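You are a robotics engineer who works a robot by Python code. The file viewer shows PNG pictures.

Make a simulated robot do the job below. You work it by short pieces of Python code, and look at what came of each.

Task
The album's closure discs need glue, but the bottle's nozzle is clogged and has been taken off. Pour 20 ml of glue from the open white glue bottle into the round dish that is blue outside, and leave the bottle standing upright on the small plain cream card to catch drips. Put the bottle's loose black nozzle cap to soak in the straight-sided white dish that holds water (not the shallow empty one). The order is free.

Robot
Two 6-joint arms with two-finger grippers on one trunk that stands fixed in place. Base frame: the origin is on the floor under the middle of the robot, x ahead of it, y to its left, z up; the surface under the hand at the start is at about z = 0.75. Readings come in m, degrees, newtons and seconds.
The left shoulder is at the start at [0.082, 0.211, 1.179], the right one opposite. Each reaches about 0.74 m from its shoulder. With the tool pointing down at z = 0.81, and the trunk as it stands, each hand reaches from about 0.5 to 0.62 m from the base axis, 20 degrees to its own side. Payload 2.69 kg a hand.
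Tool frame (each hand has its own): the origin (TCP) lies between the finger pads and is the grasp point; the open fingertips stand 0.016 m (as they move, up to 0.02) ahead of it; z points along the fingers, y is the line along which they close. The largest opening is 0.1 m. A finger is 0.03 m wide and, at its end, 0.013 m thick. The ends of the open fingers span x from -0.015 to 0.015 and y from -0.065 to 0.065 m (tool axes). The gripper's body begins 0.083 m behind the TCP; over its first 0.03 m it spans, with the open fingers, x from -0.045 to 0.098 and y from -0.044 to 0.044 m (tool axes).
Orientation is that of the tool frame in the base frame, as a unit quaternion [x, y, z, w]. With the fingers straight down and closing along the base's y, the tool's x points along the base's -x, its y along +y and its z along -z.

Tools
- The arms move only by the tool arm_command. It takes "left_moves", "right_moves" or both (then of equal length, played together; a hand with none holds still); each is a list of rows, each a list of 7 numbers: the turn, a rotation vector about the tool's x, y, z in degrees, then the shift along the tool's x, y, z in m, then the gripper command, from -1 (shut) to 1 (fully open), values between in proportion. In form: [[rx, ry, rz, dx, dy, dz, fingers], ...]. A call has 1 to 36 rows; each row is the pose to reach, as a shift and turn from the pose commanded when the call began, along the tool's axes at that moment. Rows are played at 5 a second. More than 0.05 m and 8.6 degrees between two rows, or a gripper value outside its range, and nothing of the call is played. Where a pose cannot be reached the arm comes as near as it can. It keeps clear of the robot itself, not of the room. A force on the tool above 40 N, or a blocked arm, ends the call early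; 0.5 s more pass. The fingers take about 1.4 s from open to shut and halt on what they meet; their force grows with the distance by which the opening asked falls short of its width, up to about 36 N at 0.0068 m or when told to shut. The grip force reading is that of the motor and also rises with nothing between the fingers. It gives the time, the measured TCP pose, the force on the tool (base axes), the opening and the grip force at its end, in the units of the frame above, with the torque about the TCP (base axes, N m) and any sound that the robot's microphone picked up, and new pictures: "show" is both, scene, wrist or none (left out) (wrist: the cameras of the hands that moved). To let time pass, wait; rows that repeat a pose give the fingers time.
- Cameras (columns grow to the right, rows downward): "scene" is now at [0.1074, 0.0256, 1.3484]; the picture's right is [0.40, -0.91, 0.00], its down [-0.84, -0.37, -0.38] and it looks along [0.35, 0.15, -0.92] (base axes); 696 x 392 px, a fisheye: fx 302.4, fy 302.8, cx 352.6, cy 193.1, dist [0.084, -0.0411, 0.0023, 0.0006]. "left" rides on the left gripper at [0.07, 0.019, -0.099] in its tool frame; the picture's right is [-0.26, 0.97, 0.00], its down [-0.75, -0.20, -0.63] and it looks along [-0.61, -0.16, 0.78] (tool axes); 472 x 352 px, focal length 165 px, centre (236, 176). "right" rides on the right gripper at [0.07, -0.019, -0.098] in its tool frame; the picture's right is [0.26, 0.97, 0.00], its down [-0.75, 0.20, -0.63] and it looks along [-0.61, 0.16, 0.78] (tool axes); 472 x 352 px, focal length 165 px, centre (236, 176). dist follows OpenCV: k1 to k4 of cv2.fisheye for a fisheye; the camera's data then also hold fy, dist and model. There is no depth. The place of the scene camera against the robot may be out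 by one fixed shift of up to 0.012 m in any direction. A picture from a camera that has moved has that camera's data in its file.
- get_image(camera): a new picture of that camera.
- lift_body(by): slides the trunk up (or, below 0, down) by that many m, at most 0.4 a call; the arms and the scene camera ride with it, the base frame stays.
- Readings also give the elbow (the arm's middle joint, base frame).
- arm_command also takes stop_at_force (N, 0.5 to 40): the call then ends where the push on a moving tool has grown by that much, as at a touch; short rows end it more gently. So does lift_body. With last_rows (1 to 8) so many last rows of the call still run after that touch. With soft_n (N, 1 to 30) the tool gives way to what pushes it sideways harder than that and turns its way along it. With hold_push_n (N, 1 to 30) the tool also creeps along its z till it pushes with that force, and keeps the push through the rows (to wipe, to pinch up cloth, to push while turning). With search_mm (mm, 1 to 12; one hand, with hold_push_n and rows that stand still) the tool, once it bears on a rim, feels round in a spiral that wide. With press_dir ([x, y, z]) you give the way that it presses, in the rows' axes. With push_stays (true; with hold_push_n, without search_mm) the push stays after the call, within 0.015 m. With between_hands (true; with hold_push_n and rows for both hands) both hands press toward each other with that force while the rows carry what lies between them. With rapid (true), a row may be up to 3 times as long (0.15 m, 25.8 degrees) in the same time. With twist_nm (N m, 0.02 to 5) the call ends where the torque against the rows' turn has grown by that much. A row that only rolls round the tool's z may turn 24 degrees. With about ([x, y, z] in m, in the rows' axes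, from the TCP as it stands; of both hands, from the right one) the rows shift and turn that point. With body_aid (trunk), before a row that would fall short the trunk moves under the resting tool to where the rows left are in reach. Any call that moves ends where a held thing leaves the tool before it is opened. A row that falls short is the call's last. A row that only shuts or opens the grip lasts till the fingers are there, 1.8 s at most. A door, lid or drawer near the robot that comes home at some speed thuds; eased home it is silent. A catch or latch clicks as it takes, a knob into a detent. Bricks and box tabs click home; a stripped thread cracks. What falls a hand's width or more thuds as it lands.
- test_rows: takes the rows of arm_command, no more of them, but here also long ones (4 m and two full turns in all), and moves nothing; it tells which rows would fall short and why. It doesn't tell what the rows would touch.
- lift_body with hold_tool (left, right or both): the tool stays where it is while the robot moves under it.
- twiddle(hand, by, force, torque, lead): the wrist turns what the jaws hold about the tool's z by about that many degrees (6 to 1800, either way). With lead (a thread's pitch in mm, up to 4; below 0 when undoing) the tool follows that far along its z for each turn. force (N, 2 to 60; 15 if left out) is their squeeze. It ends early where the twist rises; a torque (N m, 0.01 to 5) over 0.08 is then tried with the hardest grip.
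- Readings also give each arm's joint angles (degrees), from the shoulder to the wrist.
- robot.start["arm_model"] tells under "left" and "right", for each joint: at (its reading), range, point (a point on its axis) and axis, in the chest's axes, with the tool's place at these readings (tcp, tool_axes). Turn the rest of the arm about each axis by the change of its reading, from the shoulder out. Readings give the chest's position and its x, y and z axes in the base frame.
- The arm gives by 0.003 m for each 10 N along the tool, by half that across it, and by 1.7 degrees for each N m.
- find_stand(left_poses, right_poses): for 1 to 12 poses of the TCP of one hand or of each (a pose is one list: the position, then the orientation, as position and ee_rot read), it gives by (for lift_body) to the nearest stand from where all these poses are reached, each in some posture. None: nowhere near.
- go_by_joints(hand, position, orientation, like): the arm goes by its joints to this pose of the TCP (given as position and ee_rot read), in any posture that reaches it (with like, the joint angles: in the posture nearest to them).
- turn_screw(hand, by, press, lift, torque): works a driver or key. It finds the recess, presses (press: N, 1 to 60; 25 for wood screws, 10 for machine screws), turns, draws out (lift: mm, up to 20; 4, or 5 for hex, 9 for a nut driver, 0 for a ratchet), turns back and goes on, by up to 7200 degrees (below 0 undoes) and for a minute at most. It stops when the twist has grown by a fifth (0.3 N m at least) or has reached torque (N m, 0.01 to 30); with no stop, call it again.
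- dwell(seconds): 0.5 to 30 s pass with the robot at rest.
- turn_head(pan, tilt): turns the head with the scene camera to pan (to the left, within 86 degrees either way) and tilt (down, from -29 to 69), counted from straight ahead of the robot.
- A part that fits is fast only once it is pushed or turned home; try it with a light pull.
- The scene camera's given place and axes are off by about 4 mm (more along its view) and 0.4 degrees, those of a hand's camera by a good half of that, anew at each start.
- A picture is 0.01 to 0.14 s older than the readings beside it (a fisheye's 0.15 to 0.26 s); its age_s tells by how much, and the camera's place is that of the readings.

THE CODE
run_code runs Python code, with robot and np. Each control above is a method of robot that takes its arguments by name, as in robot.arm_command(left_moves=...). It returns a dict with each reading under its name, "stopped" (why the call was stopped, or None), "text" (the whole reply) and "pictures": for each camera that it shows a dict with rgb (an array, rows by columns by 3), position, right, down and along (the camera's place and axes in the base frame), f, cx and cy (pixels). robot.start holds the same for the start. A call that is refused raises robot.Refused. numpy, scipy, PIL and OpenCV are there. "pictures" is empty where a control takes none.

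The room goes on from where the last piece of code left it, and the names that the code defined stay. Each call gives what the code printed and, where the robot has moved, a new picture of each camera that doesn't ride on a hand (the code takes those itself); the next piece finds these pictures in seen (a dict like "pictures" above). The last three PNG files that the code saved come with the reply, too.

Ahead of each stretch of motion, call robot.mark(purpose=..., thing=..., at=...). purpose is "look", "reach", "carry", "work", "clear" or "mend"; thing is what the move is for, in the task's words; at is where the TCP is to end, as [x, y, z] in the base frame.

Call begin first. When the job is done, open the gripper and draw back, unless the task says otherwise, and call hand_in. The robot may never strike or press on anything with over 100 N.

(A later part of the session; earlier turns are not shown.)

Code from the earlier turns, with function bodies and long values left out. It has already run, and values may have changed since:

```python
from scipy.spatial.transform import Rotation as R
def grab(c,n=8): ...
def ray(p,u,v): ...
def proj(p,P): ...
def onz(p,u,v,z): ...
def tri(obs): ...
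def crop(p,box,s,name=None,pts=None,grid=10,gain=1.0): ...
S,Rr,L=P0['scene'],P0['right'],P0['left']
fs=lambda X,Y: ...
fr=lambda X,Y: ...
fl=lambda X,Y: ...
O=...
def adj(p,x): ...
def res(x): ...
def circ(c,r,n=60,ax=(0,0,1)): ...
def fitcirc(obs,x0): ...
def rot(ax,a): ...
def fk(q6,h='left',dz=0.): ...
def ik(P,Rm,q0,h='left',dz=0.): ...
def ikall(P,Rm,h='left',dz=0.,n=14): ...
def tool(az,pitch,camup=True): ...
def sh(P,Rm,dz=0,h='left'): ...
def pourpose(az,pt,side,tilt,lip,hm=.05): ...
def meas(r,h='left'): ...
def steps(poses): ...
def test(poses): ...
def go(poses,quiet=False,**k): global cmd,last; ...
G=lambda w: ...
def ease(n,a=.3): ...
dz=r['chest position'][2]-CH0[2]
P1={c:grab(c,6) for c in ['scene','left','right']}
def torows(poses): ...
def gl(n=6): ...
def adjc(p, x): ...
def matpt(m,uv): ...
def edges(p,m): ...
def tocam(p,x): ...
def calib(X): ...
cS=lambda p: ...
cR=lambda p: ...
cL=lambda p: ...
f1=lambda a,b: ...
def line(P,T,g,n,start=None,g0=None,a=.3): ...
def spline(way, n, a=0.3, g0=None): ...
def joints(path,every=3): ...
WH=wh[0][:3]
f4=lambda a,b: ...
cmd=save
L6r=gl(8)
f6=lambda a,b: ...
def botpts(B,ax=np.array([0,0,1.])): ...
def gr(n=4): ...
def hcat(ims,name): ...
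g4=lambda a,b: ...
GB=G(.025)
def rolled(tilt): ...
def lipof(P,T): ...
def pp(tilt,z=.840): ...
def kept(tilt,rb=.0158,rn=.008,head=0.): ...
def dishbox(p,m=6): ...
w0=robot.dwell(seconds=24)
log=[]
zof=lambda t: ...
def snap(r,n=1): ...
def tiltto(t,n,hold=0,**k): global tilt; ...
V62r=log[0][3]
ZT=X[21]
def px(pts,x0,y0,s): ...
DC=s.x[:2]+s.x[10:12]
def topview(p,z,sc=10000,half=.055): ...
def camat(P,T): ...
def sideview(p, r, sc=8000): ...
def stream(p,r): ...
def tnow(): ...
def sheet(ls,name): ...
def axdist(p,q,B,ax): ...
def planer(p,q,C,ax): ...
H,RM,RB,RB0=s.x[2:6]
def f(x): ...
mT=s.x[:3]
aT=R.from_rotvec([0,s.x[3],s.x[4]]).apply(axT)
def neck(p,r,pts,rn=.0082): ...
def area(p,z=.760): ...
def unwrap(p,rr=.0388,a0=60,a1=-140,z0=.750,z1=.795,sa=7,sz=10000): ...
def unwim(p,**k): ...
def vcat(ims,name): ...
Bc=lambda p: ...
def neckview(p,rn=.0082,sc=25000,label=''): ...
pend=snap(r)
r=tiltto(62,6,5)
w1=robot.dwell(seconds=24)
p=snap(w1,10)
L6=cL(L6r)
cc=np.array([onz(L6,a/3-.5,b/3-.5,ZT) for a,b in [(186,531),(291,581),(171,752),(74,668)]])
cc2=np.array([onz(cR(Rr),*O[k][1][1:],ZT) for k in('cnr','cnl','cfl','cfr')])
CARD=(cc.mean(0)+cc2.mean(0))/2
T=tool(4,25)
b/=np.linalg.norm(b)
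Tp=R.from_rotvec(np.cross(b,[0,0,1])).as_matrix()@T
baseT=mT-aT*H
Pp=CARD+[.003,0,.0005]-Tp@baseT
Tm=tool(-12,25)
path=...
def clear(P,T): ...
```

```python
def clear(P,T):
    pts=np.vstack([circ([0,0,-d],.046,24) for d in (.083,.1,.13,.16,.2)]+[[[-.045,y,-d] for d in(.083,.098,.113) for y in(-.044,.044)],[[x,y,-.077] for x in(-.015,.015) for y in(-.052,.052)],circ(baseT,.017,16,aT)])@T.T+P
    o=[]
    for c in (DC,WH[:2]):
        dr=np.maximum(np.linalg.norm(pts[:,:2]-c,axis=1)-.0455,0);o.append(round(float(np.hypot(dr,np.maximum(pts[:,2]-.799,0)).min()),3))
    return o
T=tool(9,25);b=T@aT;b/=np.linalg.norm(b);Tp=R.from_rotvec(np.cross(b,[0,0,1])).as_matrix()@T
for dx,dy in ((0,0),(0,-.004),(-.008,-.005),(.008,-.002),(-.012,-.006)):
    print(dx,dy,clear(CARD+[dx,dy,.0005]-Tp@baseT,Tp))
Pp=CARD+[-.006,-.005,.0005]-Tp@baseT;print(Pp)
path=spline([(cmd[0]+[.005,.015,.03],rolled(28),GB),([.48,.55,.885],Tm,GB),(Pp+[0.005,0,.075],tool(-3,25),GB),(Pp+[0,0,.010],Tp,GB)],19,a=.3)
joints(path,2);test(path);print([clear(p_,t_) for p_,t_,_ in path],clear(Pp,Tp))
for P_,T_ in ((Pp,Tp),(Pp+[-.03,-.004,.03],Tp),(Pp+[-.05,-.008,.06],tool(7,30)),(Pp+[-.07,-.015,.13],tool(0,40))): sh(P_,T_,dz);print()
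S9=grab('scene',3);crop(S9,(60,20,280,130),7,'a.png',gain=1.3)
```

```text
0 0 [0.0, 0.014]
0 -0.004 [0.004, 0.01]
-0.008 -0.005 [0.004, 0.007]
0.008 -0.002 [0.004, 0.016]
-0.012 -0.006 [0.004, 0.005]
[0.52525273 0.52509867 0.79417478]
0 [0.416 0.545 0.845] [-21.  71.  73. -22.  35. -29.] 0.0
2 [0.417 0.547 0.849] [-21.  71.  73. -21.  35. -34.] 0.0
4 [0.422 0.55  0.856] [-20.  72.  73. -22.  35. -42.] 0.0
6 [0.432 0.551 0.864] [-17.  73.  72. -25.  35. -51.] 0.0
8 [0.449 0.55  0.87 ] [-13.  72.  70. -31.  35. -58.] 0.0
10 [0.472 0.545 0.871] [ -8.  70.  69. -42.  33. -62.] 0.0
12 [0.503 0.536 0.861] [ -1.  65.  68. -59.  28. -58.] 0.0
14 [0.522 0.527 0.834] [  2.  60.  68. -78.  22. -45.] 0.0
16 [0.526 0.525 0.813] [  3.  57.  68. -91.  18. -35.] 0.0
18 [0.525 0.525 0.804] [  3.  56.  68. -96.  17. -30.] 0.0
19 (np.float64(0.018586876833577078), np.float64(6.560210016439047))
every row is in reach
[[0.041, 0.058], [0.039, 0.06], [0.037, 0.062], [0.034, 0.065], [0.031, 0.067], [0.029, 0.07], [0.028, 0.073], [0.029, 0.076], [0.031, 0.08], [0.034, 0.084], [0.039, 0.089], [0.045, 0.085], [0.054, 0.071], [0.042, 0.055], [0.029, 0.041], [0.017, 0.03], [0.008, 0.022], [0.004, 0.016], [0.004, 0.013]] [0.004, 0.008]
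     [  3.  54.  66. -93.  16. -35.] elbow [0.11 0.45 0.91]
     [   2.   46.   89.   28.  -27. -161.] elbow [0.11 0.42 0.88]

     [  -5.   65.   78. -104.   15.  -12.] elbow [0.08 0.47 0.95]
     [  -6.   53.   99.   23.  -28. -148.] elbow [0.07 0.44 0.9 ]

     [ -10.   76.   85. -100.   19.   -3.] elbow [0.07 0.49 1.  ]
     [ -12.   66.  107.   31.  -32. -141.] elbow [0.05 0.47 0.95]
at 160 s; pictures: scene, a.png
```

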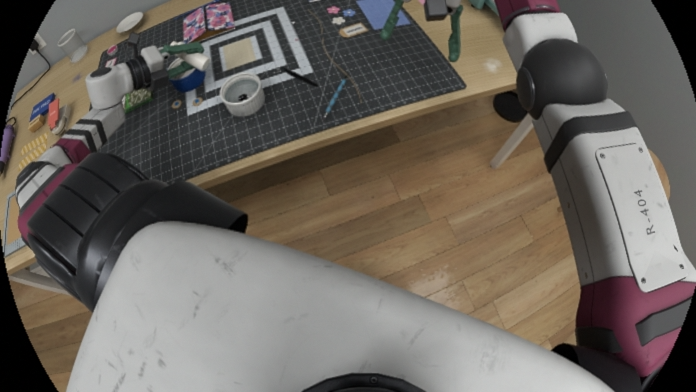

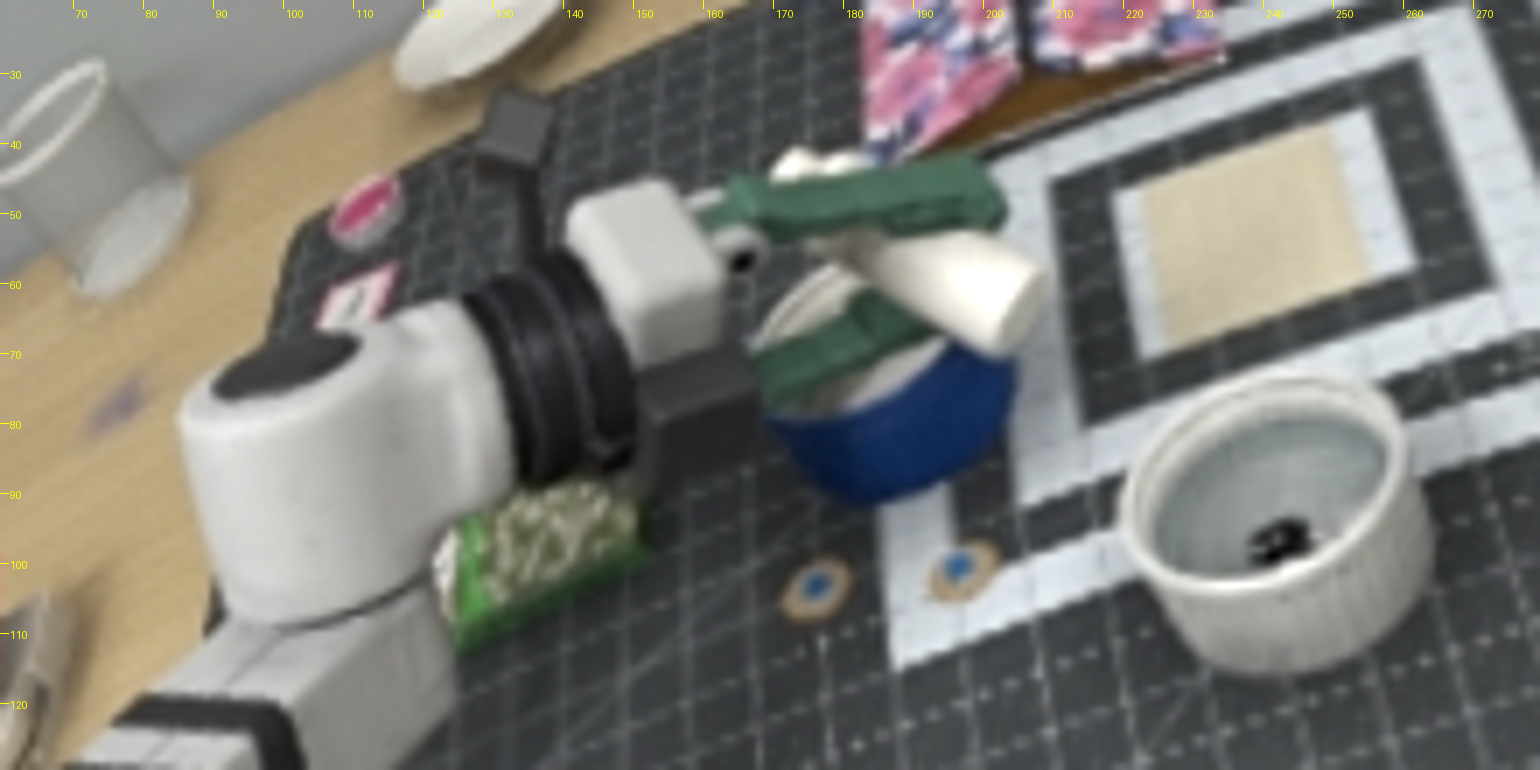

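```python
P,T=meas(w1);Sx=cS(S9)
def seg(a,b,n=20): return np.linspace(a,b,n)
bx=np.vstack([seg([x,-.044,-d],[x,.044,-d]) for x in(-.045,) for d in(.083,.113)]+[seg([-.045,y,-d],[.03,y,-d]) for y in(-.044,.044) for d in(.083,.113)]+[seg([-.045,y,-.083],[-.045,y,-.113]) for y in(-.044,.044)]+[circ([0,0,-.14],.044)])
crop(Sx,(100,25,210,105),12,'a.png',proj(Sx,bx@T.T+P),gain=1.8)
for az in (9,11,13):
    T=tool(az,25);b=T@aT;b/=np.linalg.norm(b);Tq=R.from_rotvec(np.cross(b,[0,0,1])).as_matrix()@T
    print(az,[(dx,dy,clear(CARD+[dx,dy,.0005]-Tq@baseT,Tq)) for dx,dy in ((.008,-.004),(.012,0),(.016,.002),(.018,.006))])
```

```text
9 [(0.008, -0.004, [0.005, 0.014]), (0.012, 0, [0.002, 0.019]), (0.016, 0.002, [0.001, 0.023]), (0.018, 0.006, [0.001, 0.027])]
11 [(0.008, -0.004, [0.009, 0.012]), (0.012, 0, [0.006, 0.017]), (0.016, 0.002, [0.005, 0.021]), (0.018, 0.006, [0.002, 0.025])]
13 [(0.008, -0.004, [0.013, 0.01]), (0.012, 0, [0.01, 0.015]), (0.016, 0.002, [0.009, 0.019]), (0.018, 0.006, [0.005, 0.024])]
at 160 s; pictures: a.png
```

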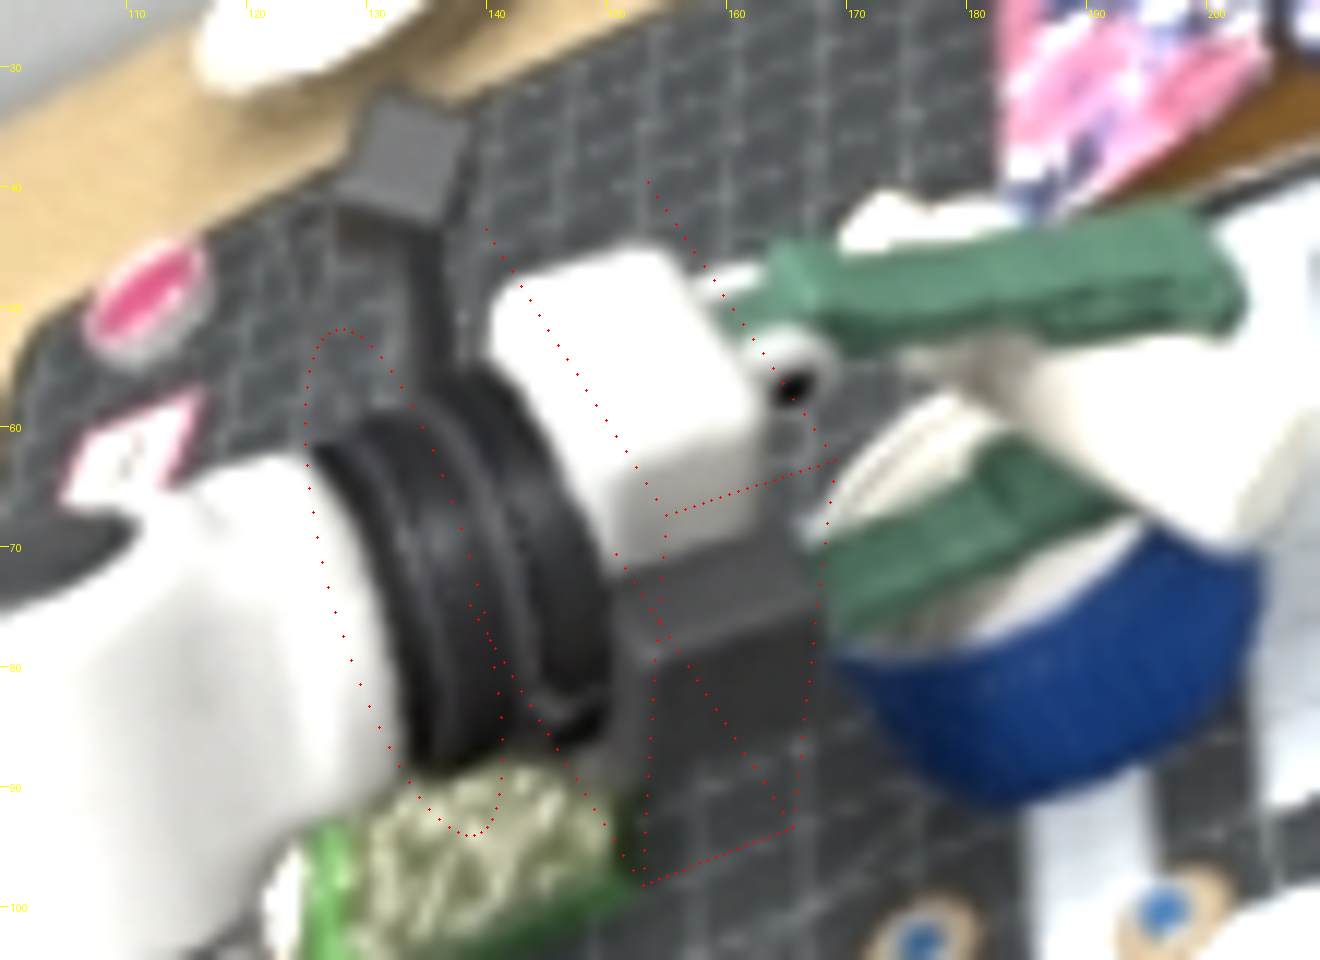

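```python
Pp=CARD+[.002,-.002,.0005]-Tp@baseT;print(Pp)
robot.mark(purpose='carry',thing='white glue bottle',at=Pp.round(4).tolist())
path=spline([(cmd[0]+[.005,.015,.03],rolled(28),GB),([.48,.55,.885],Tm,GB),(Pp+[0.003,0,.075],tool(-3,25),GB),(Pp+[0,0,.007],Tp,GB)],19,a=.3)
t_=robot.test_rows(left_moves=torows(path))['text'];assert 'every row' in t_,t_
r=go(path)
assert not r['stopped']
r=go([(Pp+[0,0,h],Tp,GB) for h in (.005,.003,.0015,0,-.001,-.002,-.003,-.004)],stop_at_force=2.5)
p=cL(gl(4));crop(p,(100,60,380,300),5,'a.png')
crop(grab('scene',3),(150,10,300,120),8,'b.png',gain=1.3)
crop(gr(3),(372,110,472,220),8,'c.png')
```

```text
[0.53325273 0.52809867 0.79417478]
time_s: 164.2
left_position: [0.5324, 0.5288, 0.8013]
left_ee_rot: [0.838, 0.064, 0.54, -0.044]
left_contact_force: [0.5, 0.1, 0.4]
left_torque: [-0.01, -0.04, 0.01]
left_grip_width: 0.0274
left_finger_force: 8.6
left_joint angles: [5.1, 54.5, 0.0, 64.6, -91.8, 17.6, -36.0]
left_elbow: [0.1165, 0.4452, 0.9114]
left joints allow a turn about the tool's z of: [140.0, -210.0]
trunk travel left (down, up): [-0.632, 0.308]
chest position: [0.0003, 0.0002, 1.074]
time_s: 166.1
left_position: [0.5333, 0.5278, 0.7931]
left_ee_rot: [0.838, 0.065, 0.54, -0.044]
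left_contact_force: [0.8, -0.2, 1.4]
left_torque: [0.0, 0.0, -0.03]
left_grip_width: 0.0274
left_finger_force: 9.1
left_joint angles: [5.2, 53.2, 0.0, 63.4, -89.7, 17.2, -39.5]
left_elbow: [0.1231, 0.4389, 0.9084]
left joints allow a turn about the tool's z of: [130.0, -210.0]
trunk travel left (down, up): [-0.633, 0.307]
chest position: [0.0001, -0.0, 1.074]
stopped in row 7 (left hand): the force on the tool changed by as much as was asked; the commanded pose now lies on the row's line, as far along as the tool got
at 166 s; pictures: scene, a.png, b.png, c.png
```

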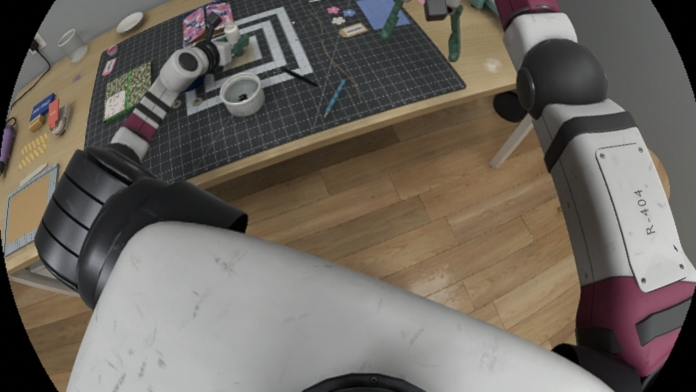

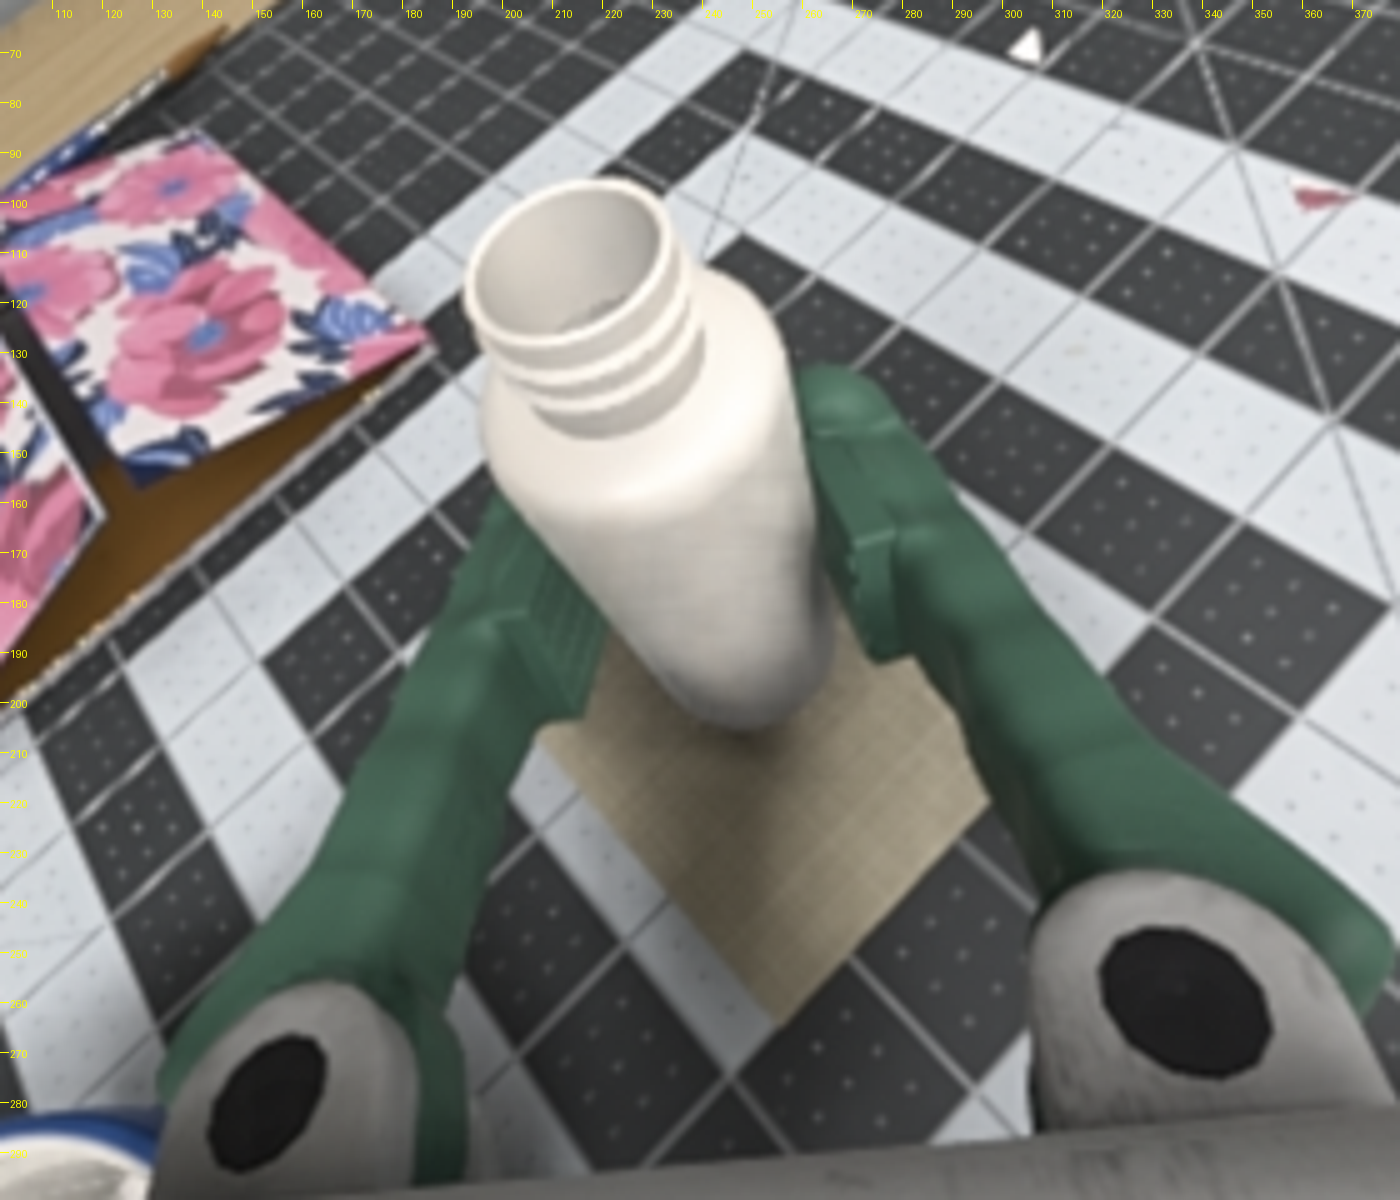

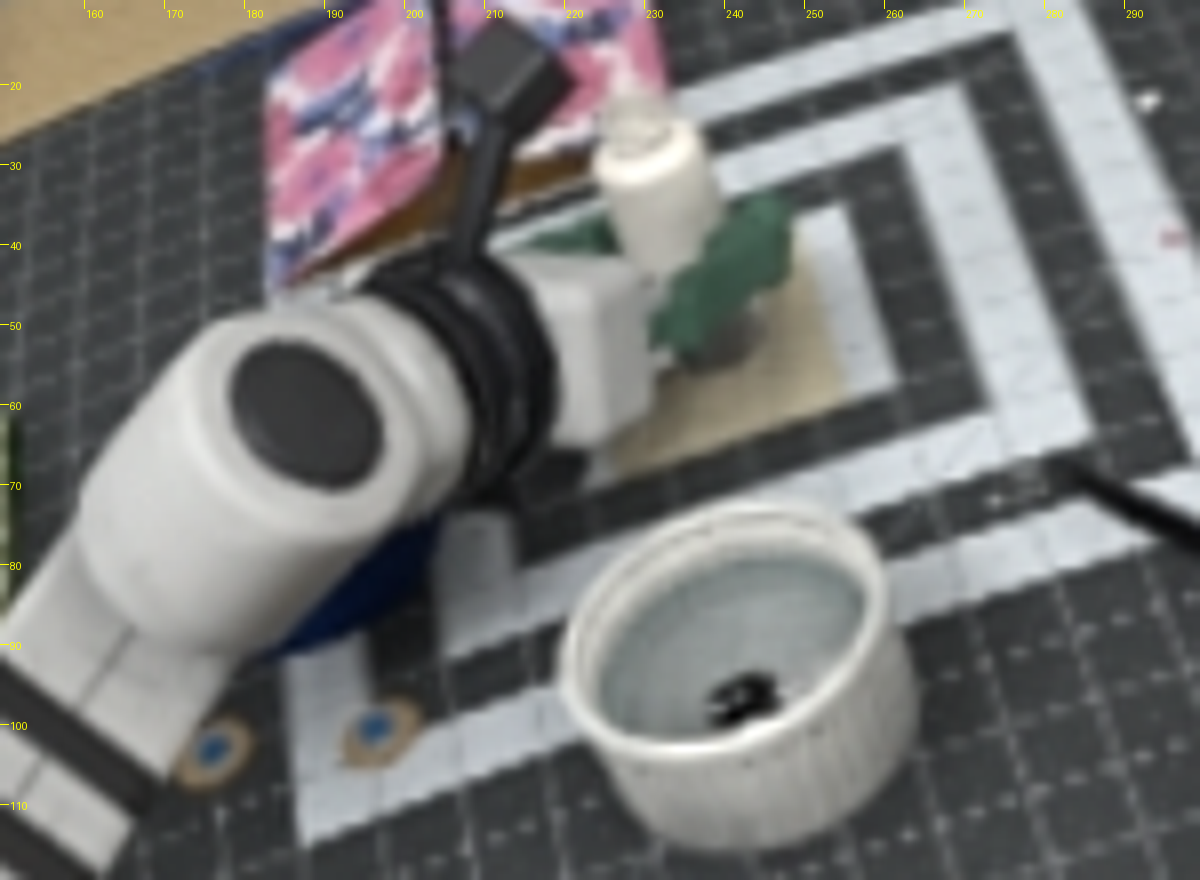

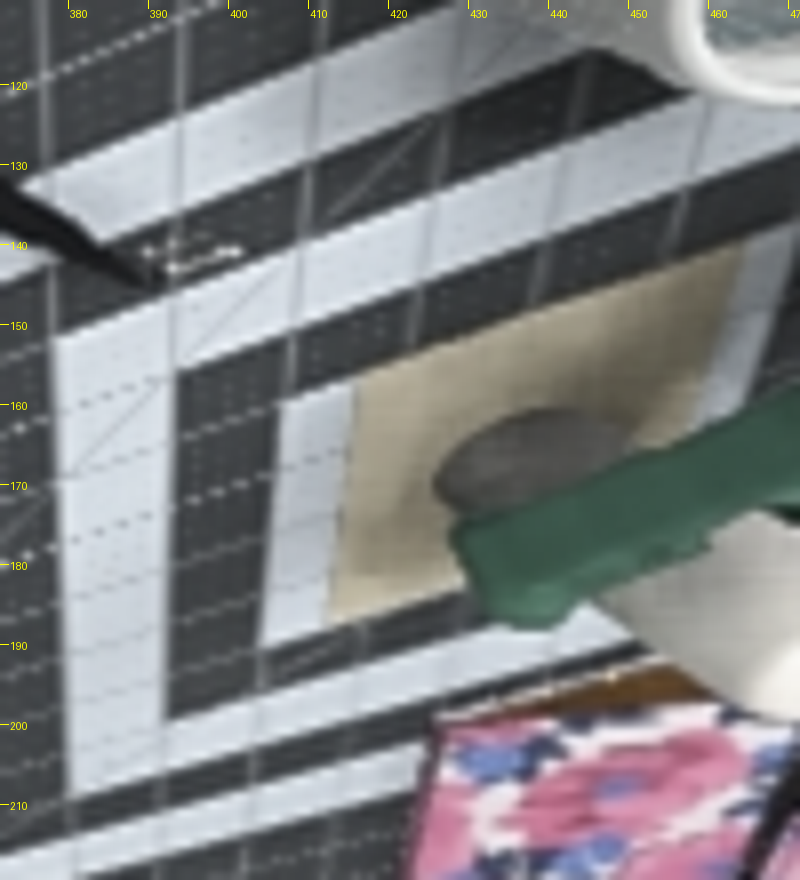

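```python
Pq,Tq=cmd
Pend=Pq+[-.085,-.02,.14];GO=G(.066)
robot.mark(purpose='clear',thing='white glue bottle',at=Pend.round(4).tolist())
path=[(Pq,Tq,GO)]+spline([(Pq+[-.05,-.008,.04],Tq,GO),(Pq+[-.075,-.014,.08],tool(6,30),GO),(Pend,tool(0,42),G(.09))],11,g0=GO)
joints(path,2)
t_=robot.test_rows(left_moves=torows(path))['text'];assert 'every row' in t_,t_
r=go(path)
p=cL(gl(4));crop(p,(0,0,472,352),3,'a.png',proj(p,np.vstack([circ(WH,.045),circ([*DC,.798],.0427)])),grid=50)
Sf=grab('scene',4)
hcat([crop(P1['scene'],(150,0,380,130),4,gain=1.3),crop(Sf,(150,0,380,130),4,gain=1.3)],'b.png')
crop(gr(3),(300,50,472,230),6,'c.png')
```

```text
0 [0.533 0.528 0.793] [  5.  53.  63. -90.  17. -39.] 0.0
2 [0.52  0.526 0.804] [  2.  57.  69. -95.  17. -30.] 0.0
4 [0.492 0.521 0.833] [  -6.   67.   80. -102.   17.  -11.] 0.0
6 [0.468 0.515 0.869] [-13.  81.  87. -94.  17.  -4.] 0.0
8 [0.454 0.511 0.906] [-25.  97.  90. -65.  14. -19.] 0.0
10 [0.449 0.508 0.929] [-28. 104.  89. -48.  18. -31.] 9.2
11 [0.448 0.508 0.933] [-26. 104.  88. -49.  20. -30.] 10.6
Traceback (most recent call last):
  File "code47", line 7, in <module>
    t_=robot.test_rows(left_moves=torows(path))['text'];assert 'every row' in t_,t_
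                                                               ^^^^^^^^^^^^^^^^^
AssertionError: left hand would fall short: row 10, 11, 12 (row 10: the arm can't take that pose from this posture; short by 0.009 m and 1.0 degrees; the last pose is in reach with the trunk moved by 0.05 m; with body_aid the robot looks for a place from which the rows are in reach)
at 166 s; pictures: scene
```

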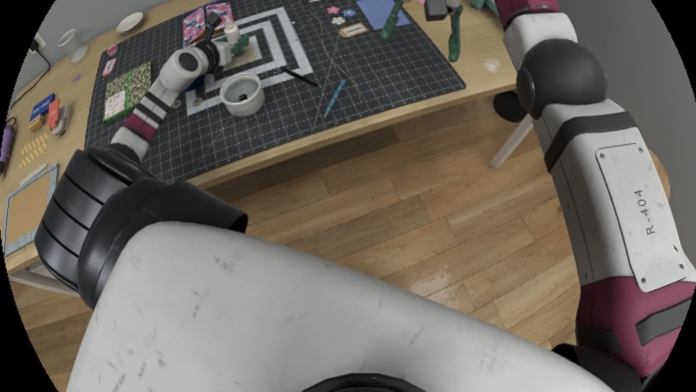

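```python
Pend=np.array([.458,.475,.915])
robot.mark(purpose='clear',thing='white glue bottle',at=Pend.tolist())
path=[(Pq,Tq,GO)]+spline([(Pq+[-.06,-.009,.04],Tq,GO),(Pq+[-.085,-.018,.075],tool(4,32),GO),(Pend,tool(-3,55),G(.08))],12,g0=GO)
joints(path,1);print(steps(path))
B=Pq+Tq@baseT;axp=B+np.outer(np.linspace(0,.096,20),[0,0,1])
def gap(P,T,g):
    w=(g+1)*.025;f_=np.array([[x,s*(w+y),z] for x in(-.015,0,.015) for s in(-1,1) for y in(0,.013) for z in(.02,0,-.03,-.06)]+[[.098,.019,-.083],[.06,.019,-.083]])@T.T+P
    return round(float(np.linalg.norm(f_[:,None]-axp,axis=2).min()-.017),3)
gs=[gap(*w) for w in path];print(gs);assert min(gs)>.01
t_=robot.test_rows(left_moves=torows(path))['text'];assert 'every row' in t_,t_
r=go(path)
p=cL(gl(4));crop(p,(0,0,472,352),3,'a.png',proj(p,np.vstack([circ(WH,.045),circ([*DC,.798],.0427)])),grid=50)
Sf=grab('scene',4)
hcat([crop(P1['scene'],(150,0,380,130),4,gain=1.3),crop(Sf,(150,0,380,130),4,gain=1.3)],'b.png')
crop(gr(3),(300,50,472,230),6,'c.png')
```

```text
0 [0.533 0.528 0.793] [  5.  53.  63. -90.  17. -39.] 0.0
1 [0.529 0.527 0.796] [  4.  54.  65. -92.  17. -36.] 0.0
2 [0.52  0.526 0.802] [  2.  56.  69. -94.  17. -31.] 0.0
3 [0.506 0.523 0.813] [ -2.  61.  74. -98.  17. -22.] 0.0
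4 [0.49  0.519 0.827] [  -6.   67.   80. -101.   17.  -13.] 0.0
5 [0.475 0.514 0.843] [ -10.   74.   84. -100.   18.   -6.] 0.0
6 [0.465 0.508 0.859] [-13.  80.  88. -96.  20.  -4.] 0.0
7 [0.459 0.501 0.874] [-14.  86.  89. -90.  24.  -5.] 0.0
8 [0.456 0.494 0.887] [-13.  90.  90. -85.  31.  -6.] 0.0
9 [0.456 0.486 0.899] [ -8.  91.  89. -84.  40.  -7.] 0.0
10 [0.457 0.48  0.908] [ -2.  90.  88. -86.  49.  -7.] 0.0
11 [0.458 0.477 0.913] [  2.  88.  87. -88.  56.  -7.] 0.0
12 [0.458 0.475 0.915] [  4.  88.  86. -89.  59.  -7.] 0.0
(np.float64(0.02252596599645366), np.float64(5.3388128508679715))
[0.016, 0.016, 0.016, 0.016, 0.018, 0.025, 0.032, 0.039, 0.045, 0.051, 0.055, 0.057, 0.058]
time_s: 169.9
left_position: [0.4584, 0.4749, 0.9161]
left_ee_rot: [0.954, -0.025, 0.3, 0.004]
left_contact_force: [0.0, -0.5, 1.3]
left_torque: [-0.01, -0.01, 0.0]
left_grip_width: 0.0795
left_finger_force: 0.1
left_joint angles: [3.7, 88.2, 0.0, 86.5, -88.7, 58.6, -6.4]
left_elbow: [0.1068, 0.497, 1.0677]
left joints allow a turn about the tool's z of: [160.0, -170.0]
trunk travel left (down, up): [-0.633, 0.307]
chest position: [0.0003, 0.0001, 1.074]
at 170 s; pictures: scene, a.png, b.png, c.png
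```

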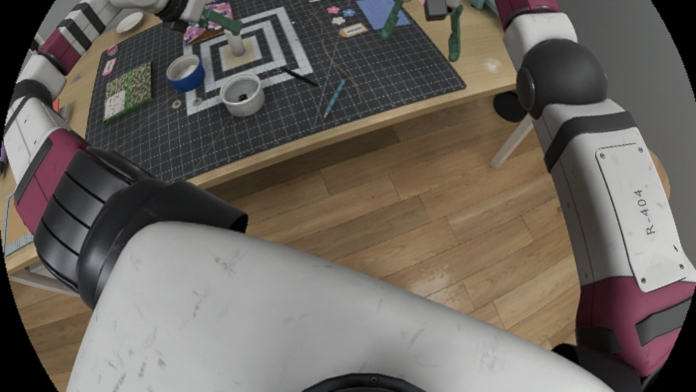

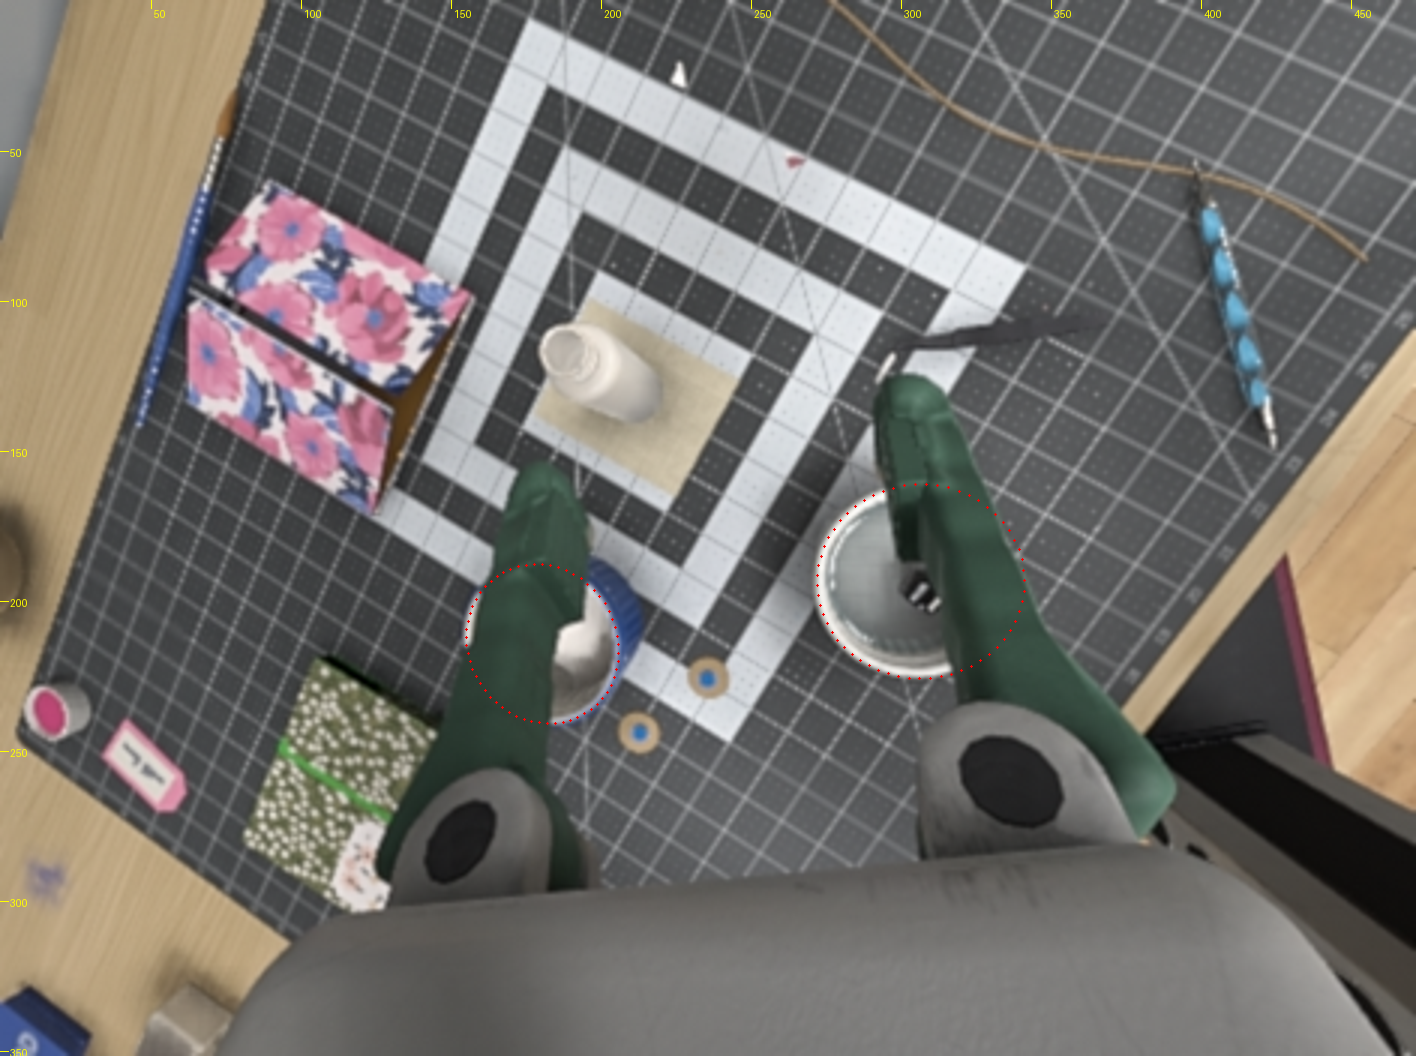

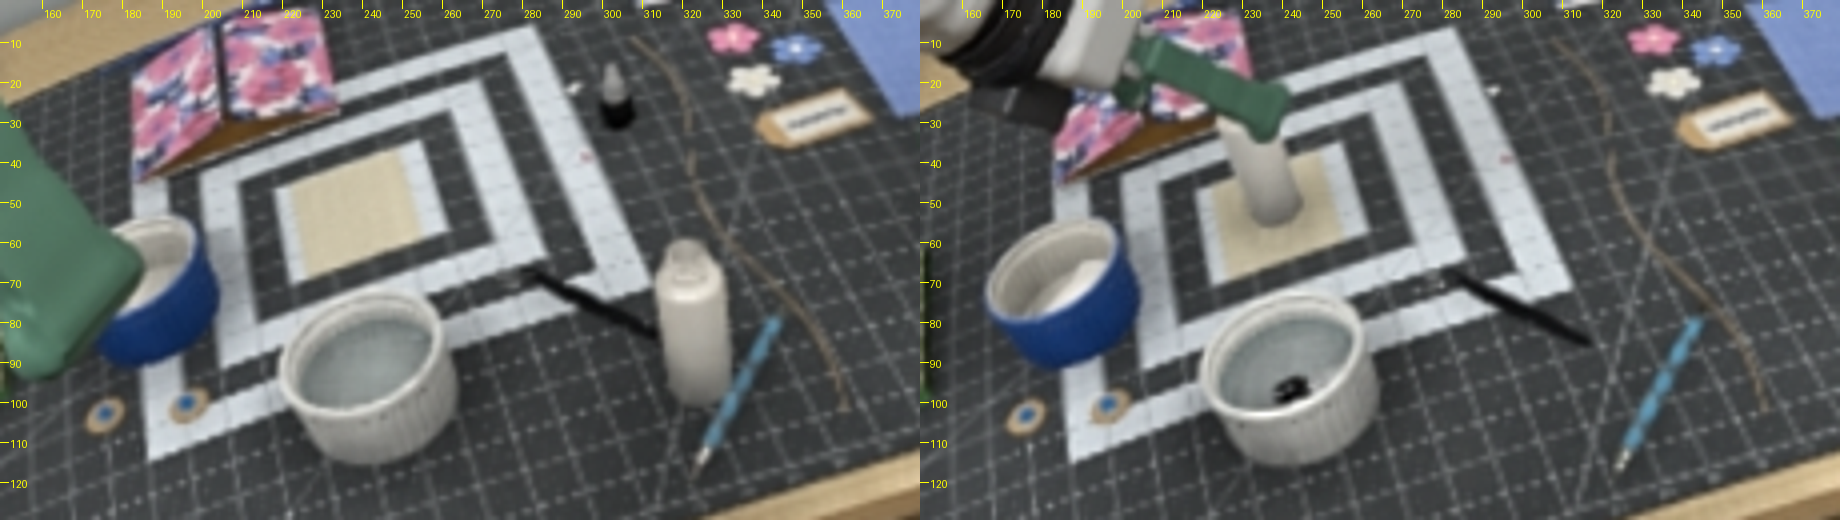

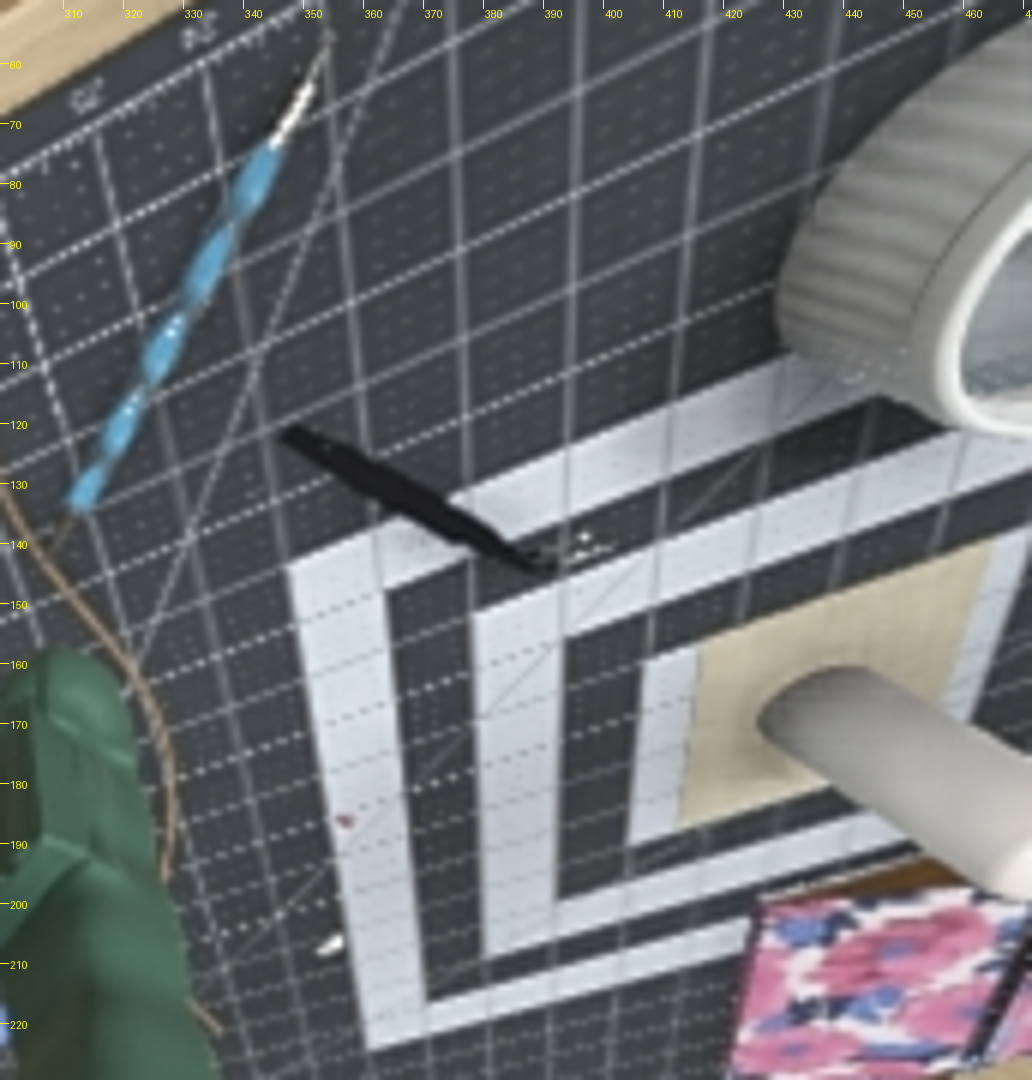

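Request:
hand_in()

```text
Handed in.
```

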